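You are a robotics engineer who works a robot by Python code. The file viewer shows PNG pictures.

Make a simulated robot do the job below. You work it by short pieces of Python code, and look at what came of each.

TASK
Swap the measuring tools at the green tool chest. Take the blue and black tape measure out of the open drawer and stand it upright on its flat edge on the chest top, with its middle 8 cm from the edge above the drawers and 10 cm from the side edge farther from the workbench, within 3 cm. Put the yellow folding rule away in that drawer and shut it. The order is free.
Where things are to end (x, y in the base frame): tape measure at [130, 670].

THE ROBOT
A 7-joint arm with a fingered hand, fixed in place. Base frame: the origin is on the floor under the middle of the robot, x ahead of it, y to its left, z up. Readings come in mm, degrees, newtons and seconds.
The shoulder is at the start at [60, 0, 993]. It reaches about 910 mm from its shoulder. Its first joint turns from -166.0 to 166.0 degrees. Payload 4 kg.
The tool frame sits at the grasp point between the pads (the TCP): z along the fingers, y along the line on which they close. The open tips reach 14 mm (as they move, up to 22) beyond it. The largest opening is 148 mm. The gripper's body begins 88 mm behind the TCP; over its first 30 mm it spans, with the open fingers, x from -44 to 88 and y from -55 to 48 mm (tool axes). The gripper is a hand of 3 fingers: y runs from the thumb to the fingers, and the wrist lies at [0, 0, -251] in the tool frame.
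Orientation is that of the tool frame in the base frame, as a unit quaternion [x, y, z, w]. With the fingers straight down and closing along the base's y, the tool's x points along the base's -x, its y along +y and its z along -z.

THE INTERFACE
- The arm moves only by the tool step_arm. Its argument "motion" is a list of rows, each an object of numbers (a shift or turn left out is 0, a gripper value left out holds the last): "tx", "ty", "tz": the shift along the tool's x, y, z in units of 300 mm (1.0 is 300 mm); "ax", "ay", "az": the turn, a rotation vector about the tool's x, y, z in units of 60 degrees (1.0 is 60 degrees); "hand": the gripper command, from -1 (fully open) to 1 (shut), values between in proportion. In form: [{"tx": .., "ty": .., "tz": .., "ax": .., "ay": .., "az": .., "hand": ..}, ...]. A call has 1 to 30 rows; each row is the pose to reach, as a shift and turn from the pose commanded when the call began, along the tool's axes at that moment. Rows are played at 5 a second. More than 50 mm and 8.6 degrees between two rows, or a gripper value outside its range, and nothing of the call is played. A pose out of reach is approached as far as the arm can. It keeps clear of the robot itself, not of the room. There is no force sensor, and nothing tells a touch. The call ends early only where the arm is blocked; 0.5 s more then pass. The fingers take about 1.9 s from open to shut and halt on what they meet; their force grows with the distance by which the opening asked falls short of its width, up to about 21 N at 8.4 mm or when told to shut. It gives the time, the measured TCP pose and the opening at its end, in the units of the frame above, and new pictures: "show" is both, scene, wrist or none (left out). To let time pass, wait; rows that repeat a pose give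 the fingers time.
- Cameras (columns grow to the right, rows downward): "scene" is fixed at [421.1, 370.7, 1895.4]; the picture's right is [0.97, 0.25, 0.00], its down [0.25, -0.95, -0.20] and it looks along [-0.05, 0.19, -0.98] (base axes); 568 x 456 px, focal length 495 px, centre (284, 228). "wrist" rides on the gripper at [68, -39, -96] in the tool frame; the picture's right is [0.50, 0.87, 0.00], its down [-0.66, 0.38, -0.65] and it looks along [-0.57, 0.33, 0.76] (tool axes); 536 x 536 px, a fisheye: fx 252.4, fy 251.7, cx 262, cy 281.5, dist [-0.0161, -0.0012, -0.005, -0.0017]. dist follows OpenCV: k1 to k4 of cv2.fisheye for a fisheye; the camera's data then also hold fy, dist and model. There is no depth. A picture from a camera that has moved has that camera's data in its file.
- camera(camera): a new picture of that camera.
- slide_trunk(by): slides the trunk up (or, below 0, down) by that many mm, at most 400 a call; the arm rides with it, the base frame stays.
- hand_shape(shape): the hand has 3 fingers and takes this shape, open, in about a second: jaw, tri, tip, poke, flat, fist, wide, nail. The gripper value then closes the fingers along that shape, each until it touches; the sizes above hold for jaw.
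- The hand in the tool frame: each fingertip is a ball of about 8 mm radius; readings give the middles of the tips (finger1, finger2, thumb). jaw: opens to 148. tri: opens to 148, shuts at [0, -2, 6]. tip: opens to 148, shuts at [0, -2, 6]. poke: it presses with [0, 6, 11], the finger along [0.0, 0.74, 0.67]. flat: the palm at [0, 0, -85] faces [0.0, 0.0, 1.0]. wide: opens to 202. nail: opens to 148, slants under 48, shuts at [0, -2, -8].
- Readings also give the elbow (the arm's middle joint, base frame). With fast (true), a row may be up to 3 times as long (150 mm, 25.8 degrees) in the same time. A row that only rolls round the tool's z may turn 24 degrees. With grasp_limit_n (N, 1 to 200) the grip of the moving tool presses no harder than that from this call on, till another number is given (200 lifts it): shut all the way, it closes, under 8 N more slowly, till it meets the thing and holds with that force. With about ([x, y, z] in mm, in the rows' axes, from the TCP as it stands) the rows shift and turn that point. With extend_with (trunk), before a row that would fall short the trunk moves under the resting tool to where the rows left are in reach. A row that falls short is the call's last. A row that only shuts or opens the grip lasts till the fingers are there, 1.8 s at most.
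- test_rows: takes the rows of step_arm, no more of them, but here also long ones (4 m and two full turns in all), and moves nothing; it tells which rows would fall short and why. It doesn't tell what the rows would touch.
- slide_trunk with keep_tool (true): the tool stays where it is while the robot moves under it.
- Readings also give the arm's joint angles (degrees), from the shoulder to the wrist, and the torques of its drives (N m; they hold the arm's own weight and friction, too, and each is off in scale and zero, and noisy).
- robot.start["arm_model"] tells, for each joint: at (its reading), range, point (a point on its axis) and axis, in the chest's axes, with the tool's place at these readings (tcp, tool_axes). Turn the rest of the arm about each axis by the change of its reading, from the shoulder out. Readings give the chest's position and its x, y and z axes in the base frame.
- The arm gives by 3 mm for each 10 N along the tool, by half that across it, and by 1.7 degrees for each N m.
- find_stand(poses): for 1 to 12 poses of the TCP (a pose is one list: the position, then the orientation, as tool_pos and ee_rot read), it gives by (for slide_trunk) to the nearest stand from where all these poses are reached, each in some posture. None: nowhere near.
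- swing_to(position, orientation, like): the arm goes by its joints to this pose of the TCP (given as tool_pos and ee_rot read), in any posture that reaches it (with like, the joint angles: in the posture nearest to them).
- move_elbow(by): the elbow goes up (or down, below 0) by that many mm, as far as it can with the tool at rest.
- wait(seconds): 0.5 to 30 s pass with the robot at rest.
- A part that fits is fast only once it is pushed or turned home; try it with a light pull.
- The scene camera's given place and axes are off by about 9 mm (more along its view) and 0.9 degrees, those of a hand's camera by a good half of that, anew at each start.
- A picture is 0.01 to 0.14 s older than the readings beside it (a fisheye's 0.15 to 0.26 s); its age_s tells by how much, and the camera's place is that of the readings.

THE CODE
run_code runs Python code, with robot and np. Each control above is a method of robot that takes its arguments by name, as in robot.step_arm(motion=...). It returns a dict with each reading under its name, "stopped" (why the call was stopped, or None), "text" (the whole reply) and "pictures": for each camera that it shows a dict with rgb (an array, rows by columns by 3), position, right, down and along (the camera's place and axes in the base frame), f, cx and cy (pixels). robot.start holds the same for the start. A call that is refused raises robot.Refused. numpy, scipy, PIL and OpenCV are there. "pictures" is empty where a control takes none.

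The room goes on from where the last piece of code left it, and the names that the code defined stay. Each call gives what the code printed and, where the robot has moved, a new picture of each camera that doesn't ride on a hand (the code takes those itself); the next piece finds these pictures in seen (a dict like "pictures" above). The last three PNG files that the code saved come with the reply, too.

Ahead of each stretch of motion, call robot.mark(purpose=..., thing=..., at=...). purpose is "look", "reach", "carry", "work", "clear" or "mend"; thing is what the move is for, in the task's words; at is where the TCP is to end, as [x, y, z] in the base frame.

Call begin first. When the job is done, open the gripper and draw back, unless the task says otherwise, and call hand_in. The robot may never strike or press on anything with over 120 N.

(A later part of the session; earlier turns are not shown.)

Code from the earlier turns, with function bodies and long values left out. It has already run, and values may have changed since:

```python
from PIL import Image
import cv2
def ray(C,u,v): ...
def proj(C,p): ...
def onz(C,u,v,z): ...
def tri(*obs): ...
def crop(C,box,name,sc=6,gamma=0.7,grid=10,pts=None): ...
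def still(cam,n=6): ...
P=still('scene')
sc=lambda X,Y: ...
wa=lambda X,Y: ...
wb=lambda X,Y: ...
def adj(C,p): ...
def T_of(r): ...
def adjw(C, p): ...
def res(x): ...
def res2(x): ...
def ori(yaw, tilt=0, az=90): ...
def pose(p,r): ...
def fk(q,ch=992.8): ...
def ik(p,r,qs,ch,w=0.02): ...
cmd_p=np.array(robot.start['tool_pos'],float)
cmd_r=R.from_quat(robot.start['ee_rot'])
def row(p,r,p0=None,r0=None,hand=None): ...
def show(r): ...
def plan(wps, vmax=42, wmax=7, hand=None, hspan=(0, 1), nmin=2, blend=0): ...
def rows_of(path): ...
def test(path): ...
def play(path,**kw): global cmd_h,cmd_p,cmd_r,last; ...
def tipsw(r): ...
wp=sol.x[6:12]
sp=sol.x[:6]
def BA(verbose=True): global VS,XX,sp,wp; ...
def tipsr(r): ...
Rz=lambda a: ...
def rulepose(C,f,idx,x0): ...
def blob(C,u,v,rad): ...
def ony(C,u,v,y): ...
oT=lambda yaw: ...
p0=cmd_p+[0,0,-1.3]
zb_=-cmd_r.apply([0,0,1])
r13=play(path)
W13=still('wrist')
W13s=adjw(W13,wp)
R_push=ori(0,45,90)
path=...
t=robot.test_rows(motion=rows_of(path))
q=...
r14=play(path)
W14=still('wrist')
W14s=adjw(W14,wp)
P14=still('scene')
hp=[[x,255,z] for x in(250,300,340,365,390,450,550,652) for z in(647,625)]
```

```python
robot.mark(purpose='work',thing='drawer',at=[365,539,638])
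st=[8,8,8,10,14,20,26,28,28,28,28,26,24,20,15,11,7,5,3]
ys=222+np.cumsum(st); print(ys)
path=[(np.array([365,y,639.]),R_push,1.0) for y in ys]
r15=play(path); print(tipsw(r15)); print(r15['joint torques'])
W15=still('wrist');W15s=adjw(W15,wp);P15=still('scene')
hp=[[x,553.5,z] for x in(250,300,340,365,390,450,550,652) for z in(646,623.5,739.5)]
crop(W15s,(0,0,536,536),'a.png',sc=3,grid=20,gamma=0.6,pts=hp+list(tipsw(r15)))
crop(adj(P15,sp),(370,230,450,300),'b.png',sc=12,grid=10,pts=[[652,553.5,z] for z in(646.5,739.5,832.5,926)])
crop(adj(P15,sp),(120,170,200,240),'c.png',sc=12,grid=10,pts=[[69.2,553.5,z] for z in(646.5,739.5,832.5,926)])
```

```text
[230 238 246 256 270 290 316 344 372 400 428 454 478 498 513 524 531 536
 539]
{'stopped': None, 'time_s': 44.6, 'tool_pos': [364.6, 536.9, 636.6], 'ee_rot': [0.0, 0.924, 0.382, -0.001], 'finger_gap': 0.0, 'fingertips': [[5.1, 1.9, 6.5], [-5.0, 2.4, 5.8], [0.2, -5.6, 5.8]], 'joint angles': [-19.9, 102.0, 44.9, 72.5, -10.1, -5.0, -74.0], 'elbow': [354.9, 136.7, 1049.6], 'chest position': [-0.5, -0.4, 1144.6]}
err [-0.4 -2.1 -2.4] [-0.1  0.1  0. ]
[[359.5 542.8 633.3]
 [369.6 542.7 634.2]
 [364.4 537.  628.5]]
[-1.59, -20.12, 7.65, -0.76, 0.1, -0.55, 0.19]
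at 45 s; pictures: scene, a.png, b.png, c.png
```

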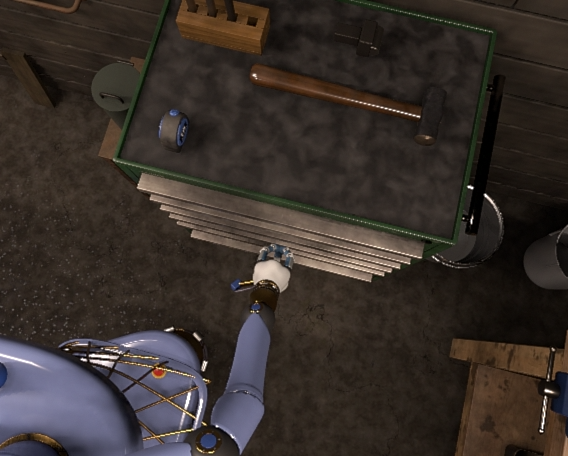

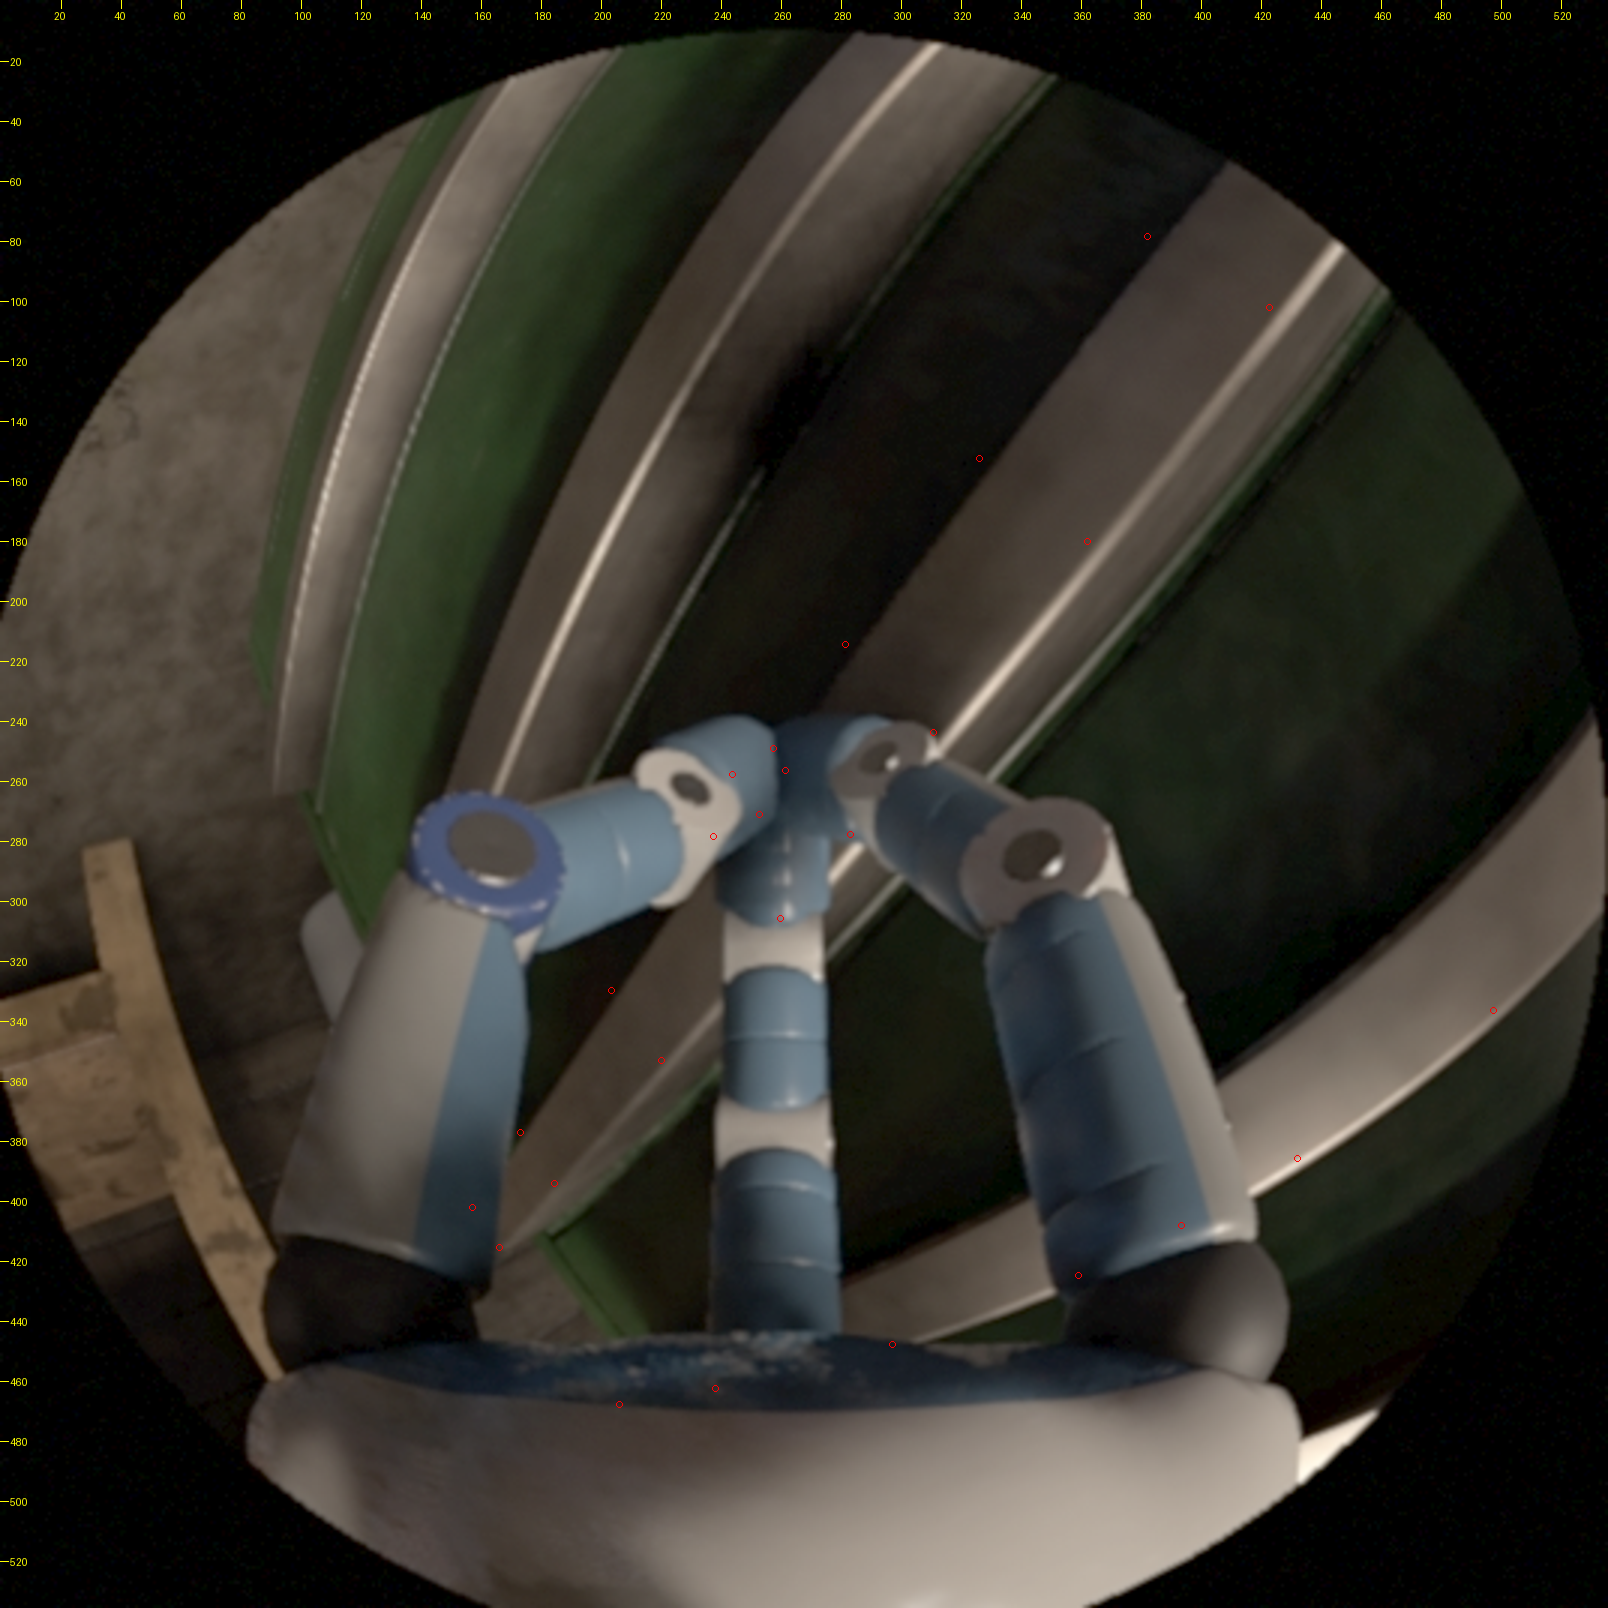

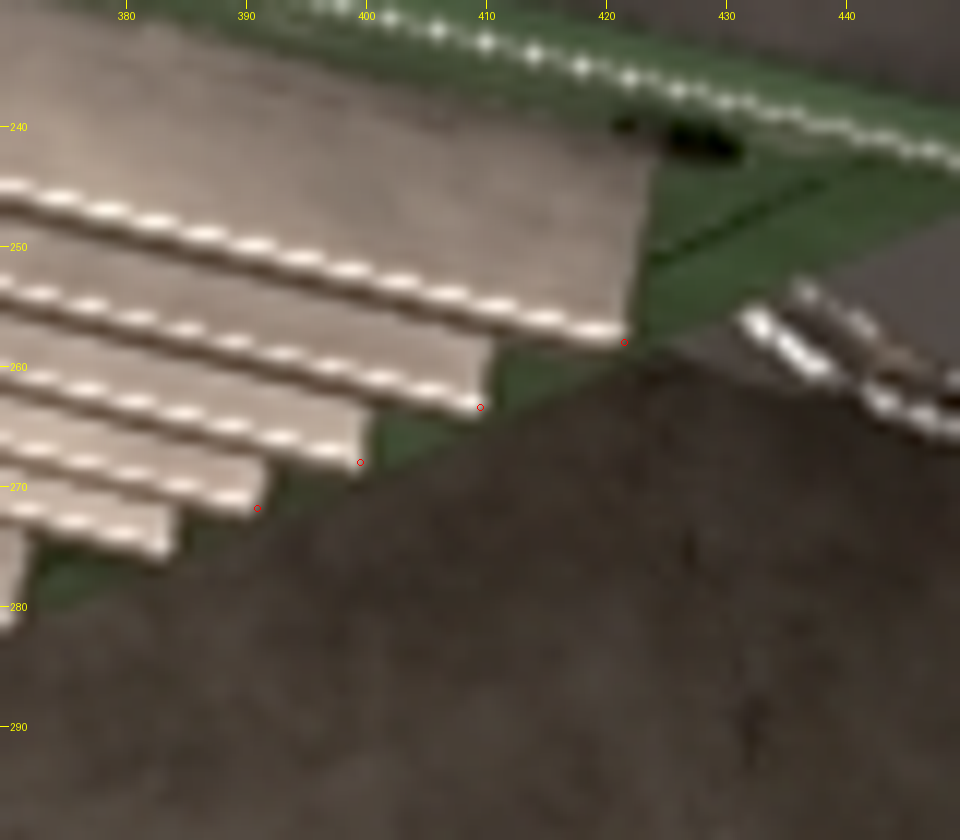

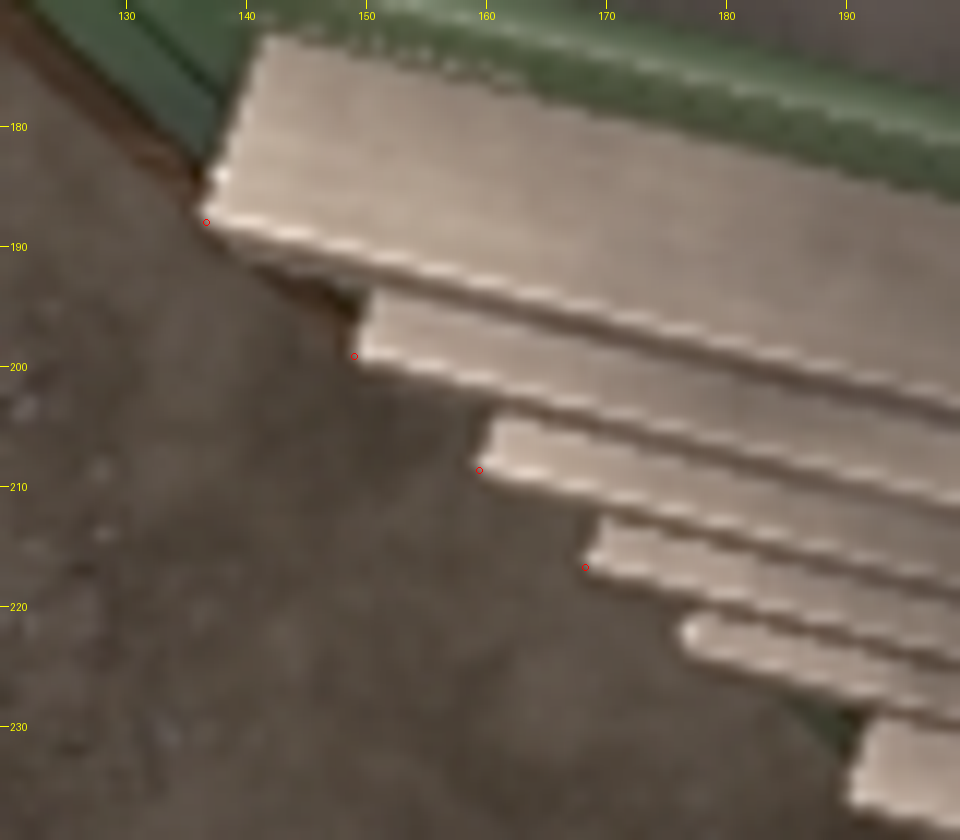

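```python
path=[(np.array([365,y,639.]),R_push,1.0) for y in(541.5,544)]
r16=play(path); print(tipsw(r16)); print(r16['joint torques'])
W16=still('wrist');W16s=adjw(W16,wp);P16=still('scene')
crop(W15s,(260,60,500,330),'a.png',sc=4,grid=20,gamma=0.5,pts=hp)
crop(W16s,(260,60,500,330),'b.png',sc=4,grid=20,gamma=0.5,pts=hp)
def edge_off(C,z,xs):
    g=C['rgb'].astype(np.float32).mean(2); ys=np.arange(540,566,0.25); prof=np.zeros(len(ys))
    for x in xs:
        uv=np.array([proj(C,[x,y,z]) for y in ys],np.float32)
        prof+=cv2.remap(g,uv[None,:,0],uv[None,:,1],cv2.INTER_CUBIC)[0]
    d=np.gradient(prof); i=d.argmax(); w=np.clip(d-0.5*d[i],0,None); return round(float((w*ys).sum()/w.sum()),2)
for PP in(P15,P16):
    C=adj(PP,sp); print([[edge_off(C,z,xs) for z in(926,832.7,739.4,646.1,552.8)] for xs in(np.arange(90,280,3),np.arange(450,640,3))])
```

```text
{'stopped': None, 'time_s': 45.2, 'tool_pos': [365.4, 539.7, 638.3], 'ee_rot': [0.0, 0.925, 0.38, -0.001], 'finger_gap': 0.0, 'fingertips': [[4.5, 0.9, 4.9], [-5.0, 1.4, 4.6], [-0.4, -8.2, 6.2]], 'joint angles': [-20.4, 101.8, 44.8, 72.1, -9.9, -4.6, -73.7], 'elbow': [352.7, 137.9, 1049.8], 'chest position': [0.2, -2.1, 1144.3]}
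err [ 0.4 -4.3 -0.7] [-0.3  0.1  0. ]
[[360.9 543.8 635.5]
 [370.4 543.9 636. ]
 [365.8 538.2 628.1]]
[-3.36, -22.63, 10.97, -2.17, 0.02, -1.2, 0.27]
[[553.45, 553.53, 548.49, 546.73, 553.78], [552.81, 552.81, 551.69, 547.49, 553.46]]
[[553.46, 553.53, 548.5, 546.71, 553.78], [552.81, 552.81, 551.7, 547.48, 553.46]]
at 45 s; pictures: scene, a.png, b.png
```

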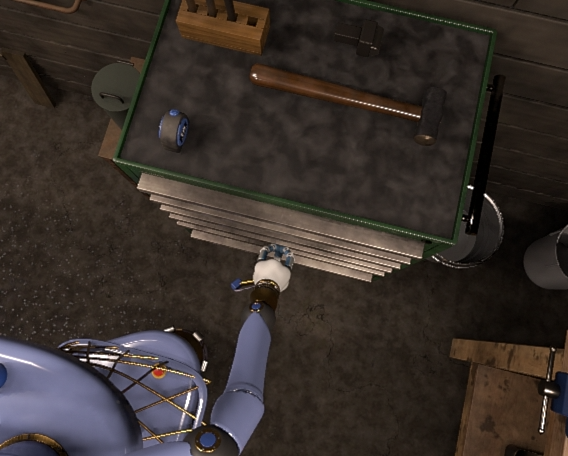

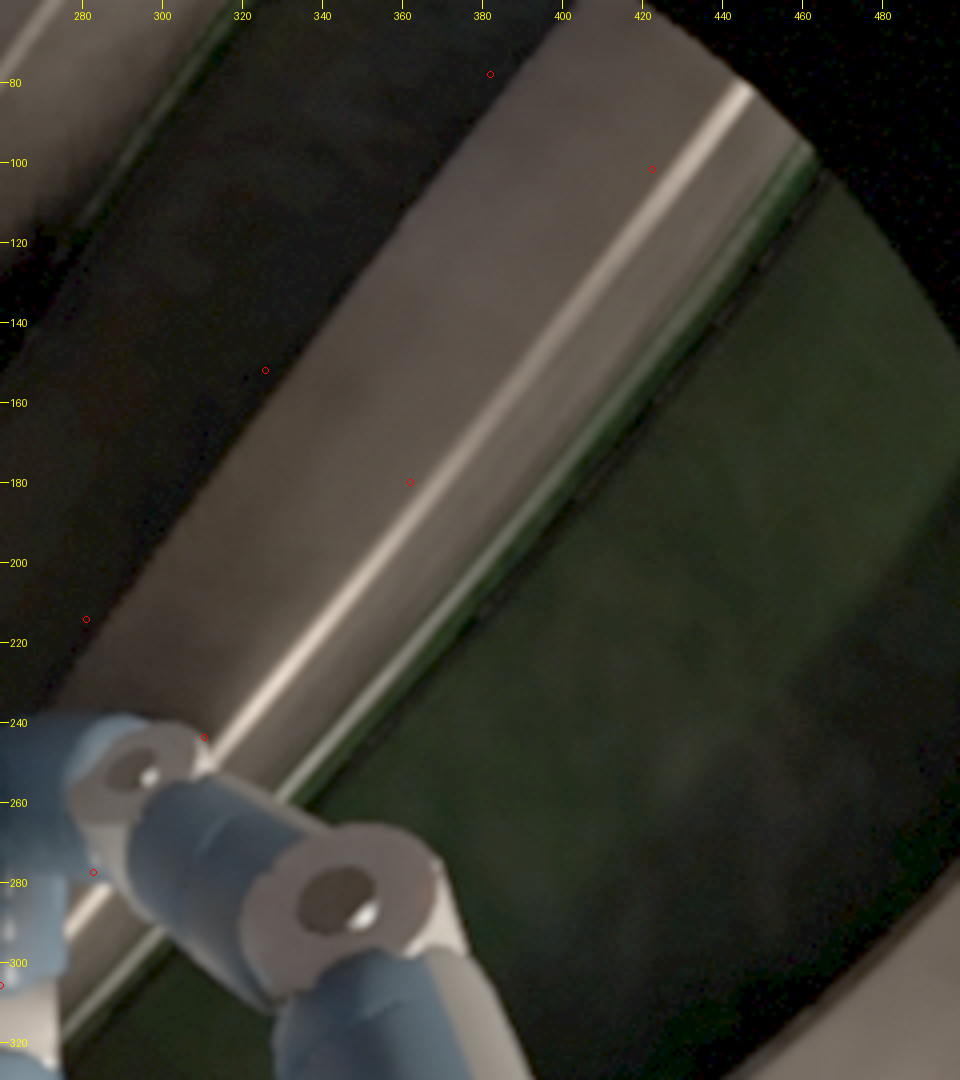

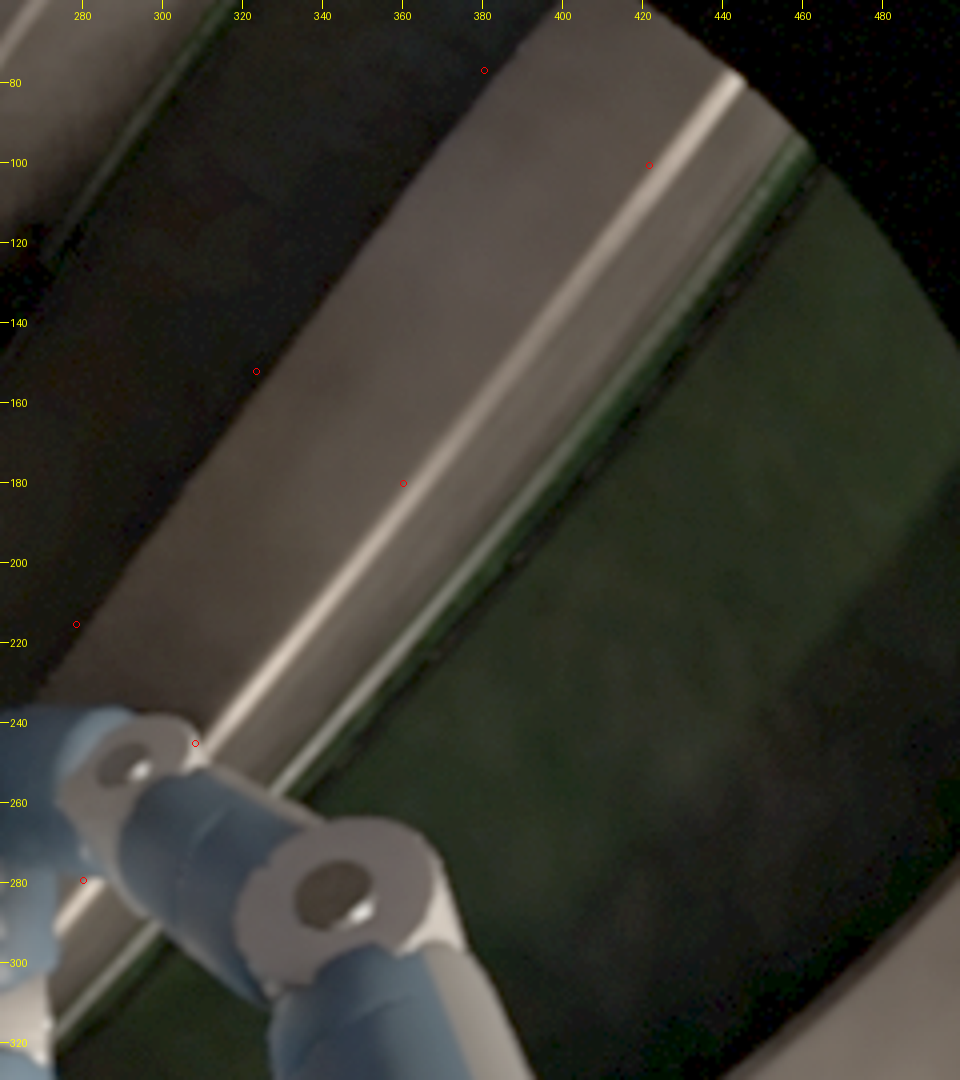

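```python
def edge_off(C,z,xs,lo=550,hi=558):
    g=C['rgb'].astype(np.float32).mean(2); ys=np.arange(540,566,0.1); prof=np.zeros(len(ys))
    for x in xs:
        uv=np.array([proj(C,[x,y,z]) for y in ys],np.float32)
        prof+=cv2.remap(g,uv[None,:,0],uv[None,:,1],cv2.INTER_CUBIC)[0]
    from scipy.ndimage import gaussian_filter1d
    d=np.gradient(gaussian_filter1d(prof,4)); d[(ys<lo)|(ys>hi)]=-1e9
    return round(float(ys[d.argmax()]),1)
C=adj(P16,sp)
print([[edge_off(C,z,xs) for z in(926,832.7,739.4,646.1,552.8)] for xs in(np.arange(90,280,3),np.arange(450,640,3))])
# wrist view: line of the drawer front's top edge and the lower edge of the front above it
C=W16s
for name,uv in [('front top edge',(260+500/4-.5,60+538/4-.5)),('gap',(260+515/4-.5,60+560/4-.5)),('handle edge',(260+440/4-.5,60+455/4-.5))]:
    print(name,onz(C,*uv,646.5),ony(C,*uv,588))
crop(C,(130,370,260,470),'a.png',sc=9,grid=10,gamma=0.5)
crop(W15s,(130,370,260,470),'b.png',sc=9,grid=10,gamma=0.5)
print(np.array(r16['joint torques'])-r15['joint torques'])
```

```text
[[553.5, 553.5, 553.6, 553.8, 553.8], [552.8, 552.8, 552.9, 553.0, 552.9]]
front top edge [298.4 607.3 646.5] [298.1 588.  650.6]
gap [299.9 628.8 646.5] [299.  588.  654.2]
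handle edge [294.7 555.9 646.5] [294.4 588.  636.4]
[-1.8 -2.5  3.3 -1.4 -0.1 -0.6  0.1]
at 45 s; pictures: a.png, b.png
```

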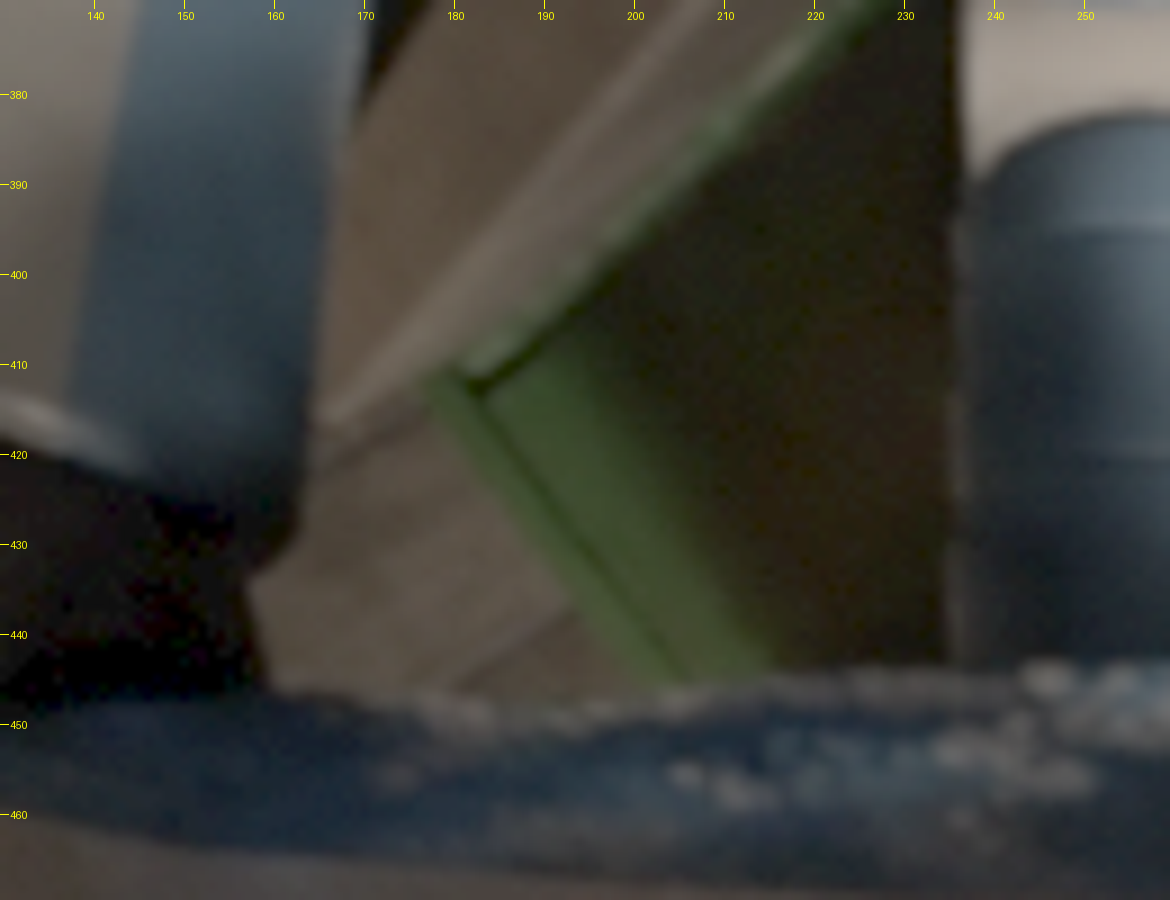

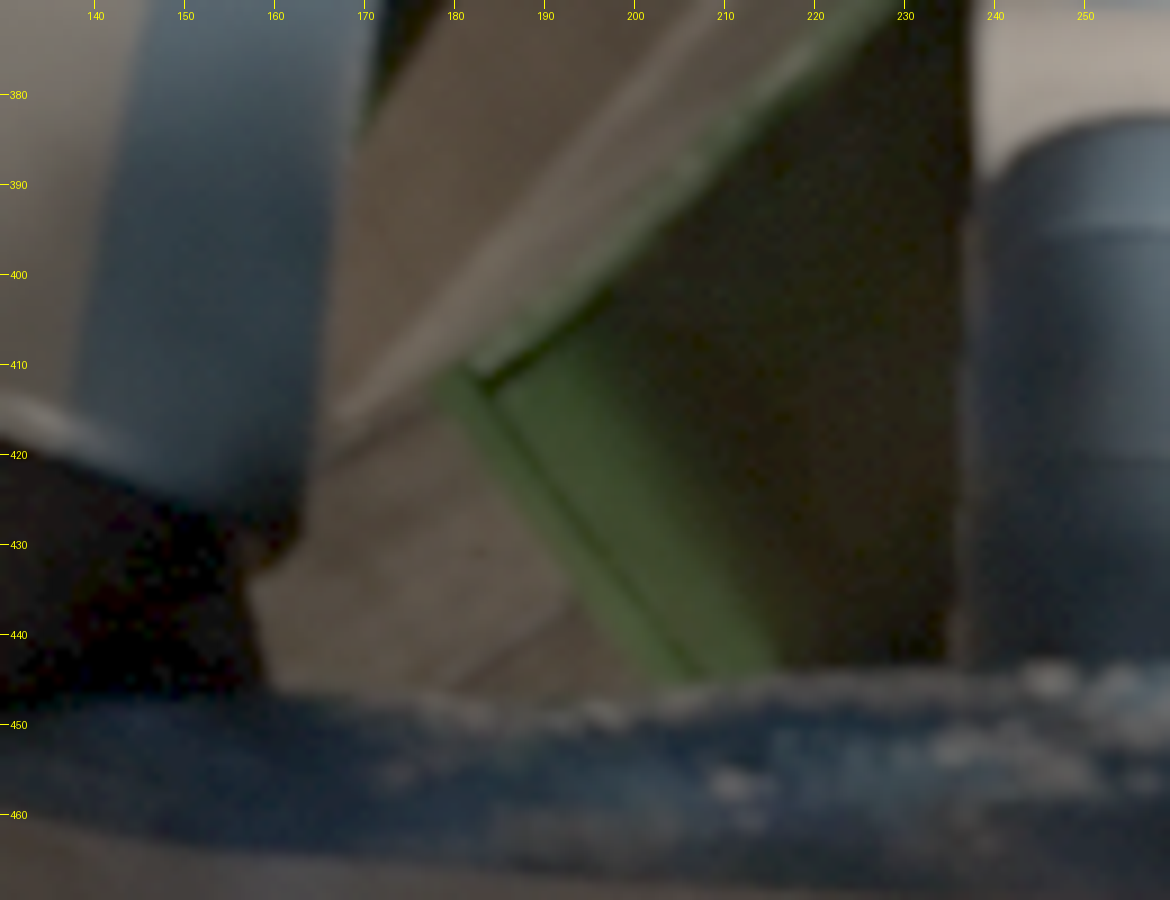

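```python
robot.mark(purpose='clear',thing='drawer',at=[365,400,715])
path=plan([([365,500,648],R_push),([365,400,715],R_push)],vmax=22,blend=1.2,hand=-1.0,hspan=(0.2,1.0))
r17=play(path)
P17=still('scene'); C=adj(P17,sp)
print([[edge_off(C,z,xs) for z in(926,832.7,739.4,646.1,552.8)] for xs in(np.arange(90,250,3),np.arange(480,640,3))])
print('tape button',onz(C,173.6,112,1025),'plate centre',onz(C,182.5,131.3,995))
crop(C,(100,0,520,320),'a.png',sc=3,grid=20,pts=[[130,670,995]])
D=np.abs(P17['rgb'].astype(int)-P['rgb']).max(2); Image.fromarray(np.clip(D*5,0,255).astype(np.uint8)).resize((1136,912)).save('b.png')
```

```text
{'stopped': None, 'time_s': 47.7, 'tool_pos': [364.7, 401.3, 713.0], 'ee_rot': [0.001, 0.924, 0.381, 0.001], 'finger_gap': 73.8, 'fingertips': [[38.1, 22.4, 6.0], [-37.7, 21.7, 6.1], [-0.6, -45.0, 6.2]], 'joint angles': [2.6, 87.3, 41.5, 106.2, -15.6, -12.9, -74.9], 'elbow': [397.2, 8.2, 1132.0], 'chest position': [-0.6, 0.3, 1142.8]}
err [-0.3  1.3 -2. ] [-0.2 -0.1 -0.1]
[[553.5, 553.5, 553.6, 553.8, 553.8], [552.8, 552.8, 552.9, 553.0, 552.9]]
tape button [ 128.3  690.8 1025. ] plate centre [145.8 668.4 995. ]
at 48 s; pictures: scene, a.png, b.png
```

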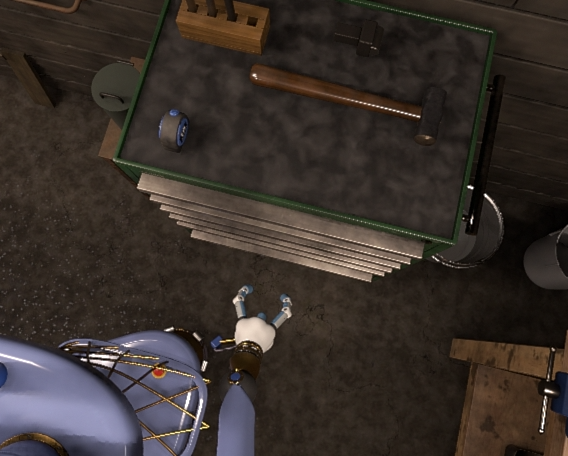

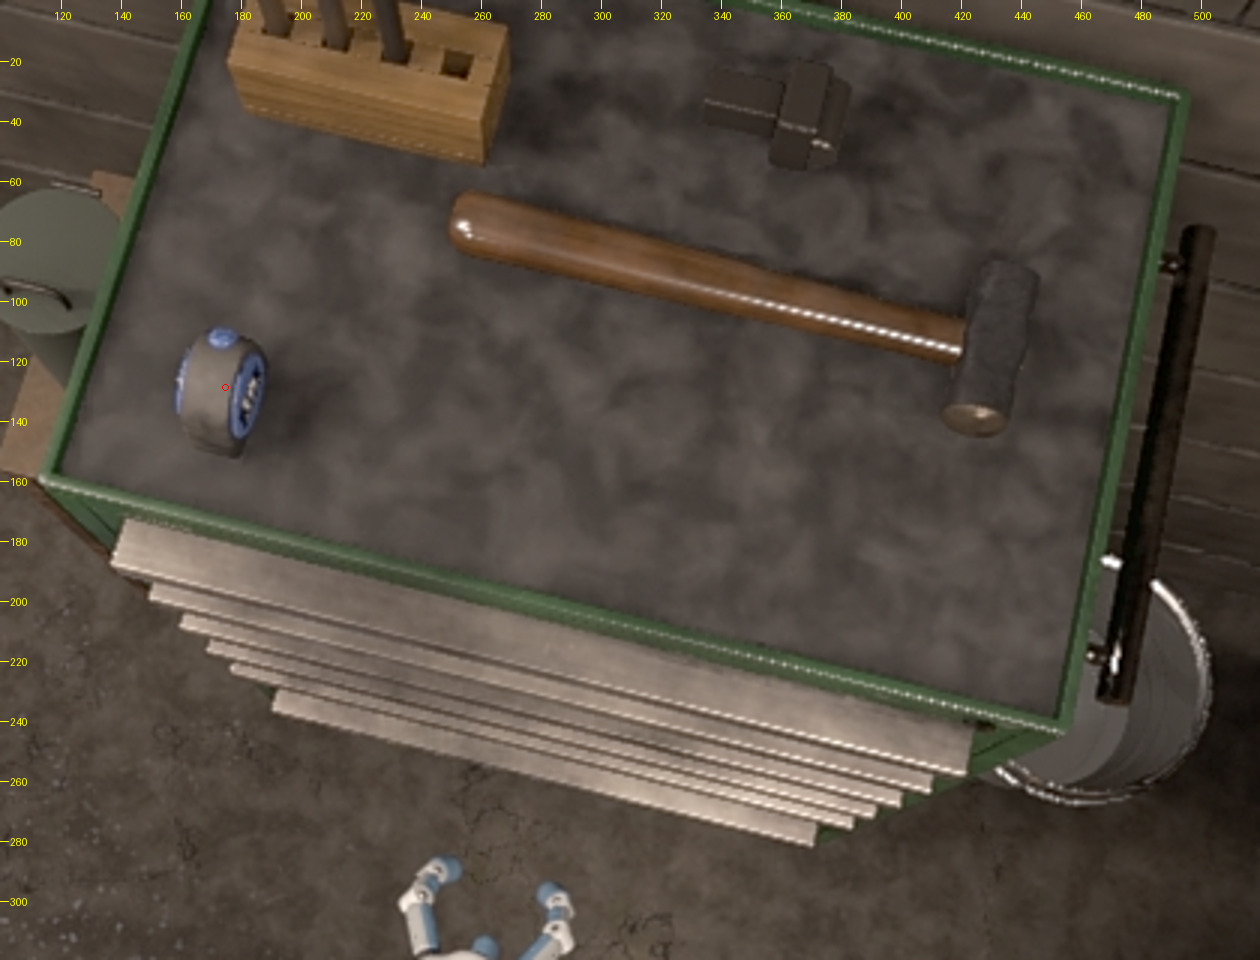

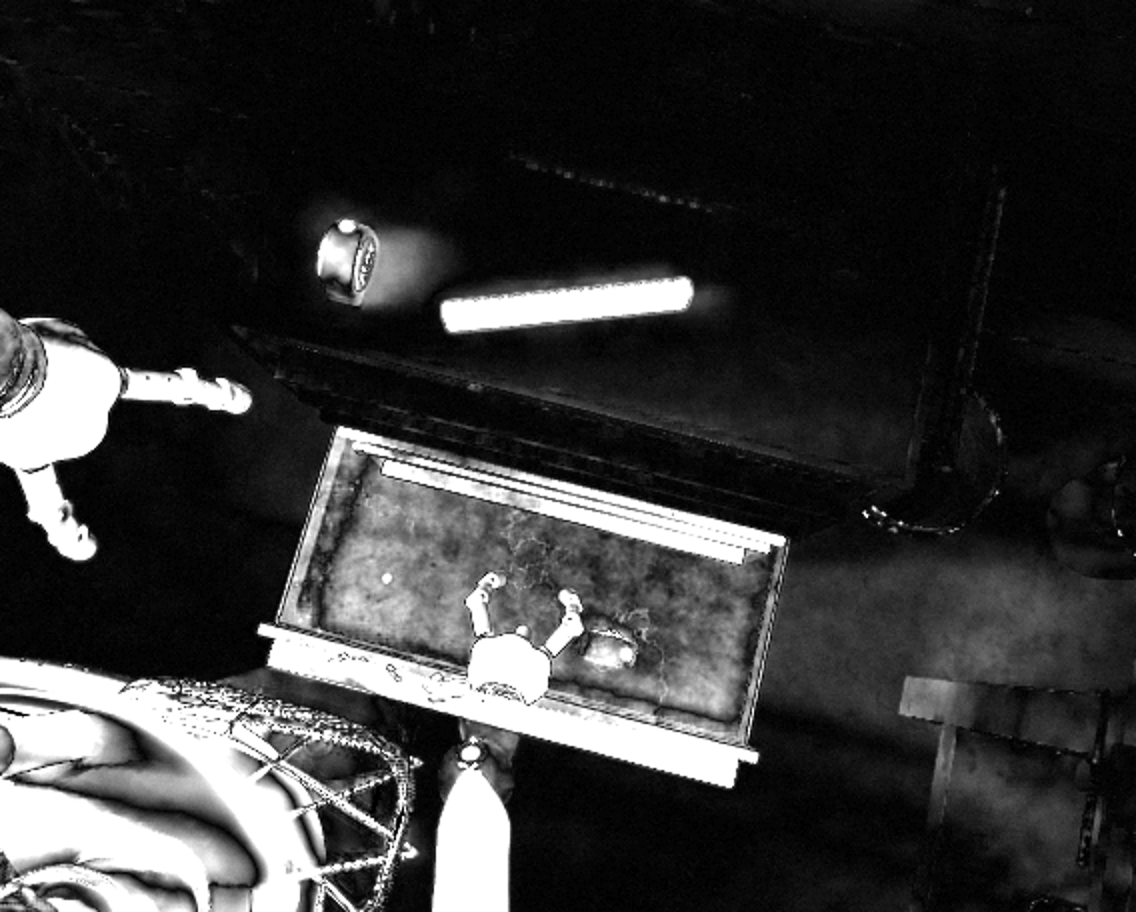

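Request:
hand_in()

```text
Handed in.
```

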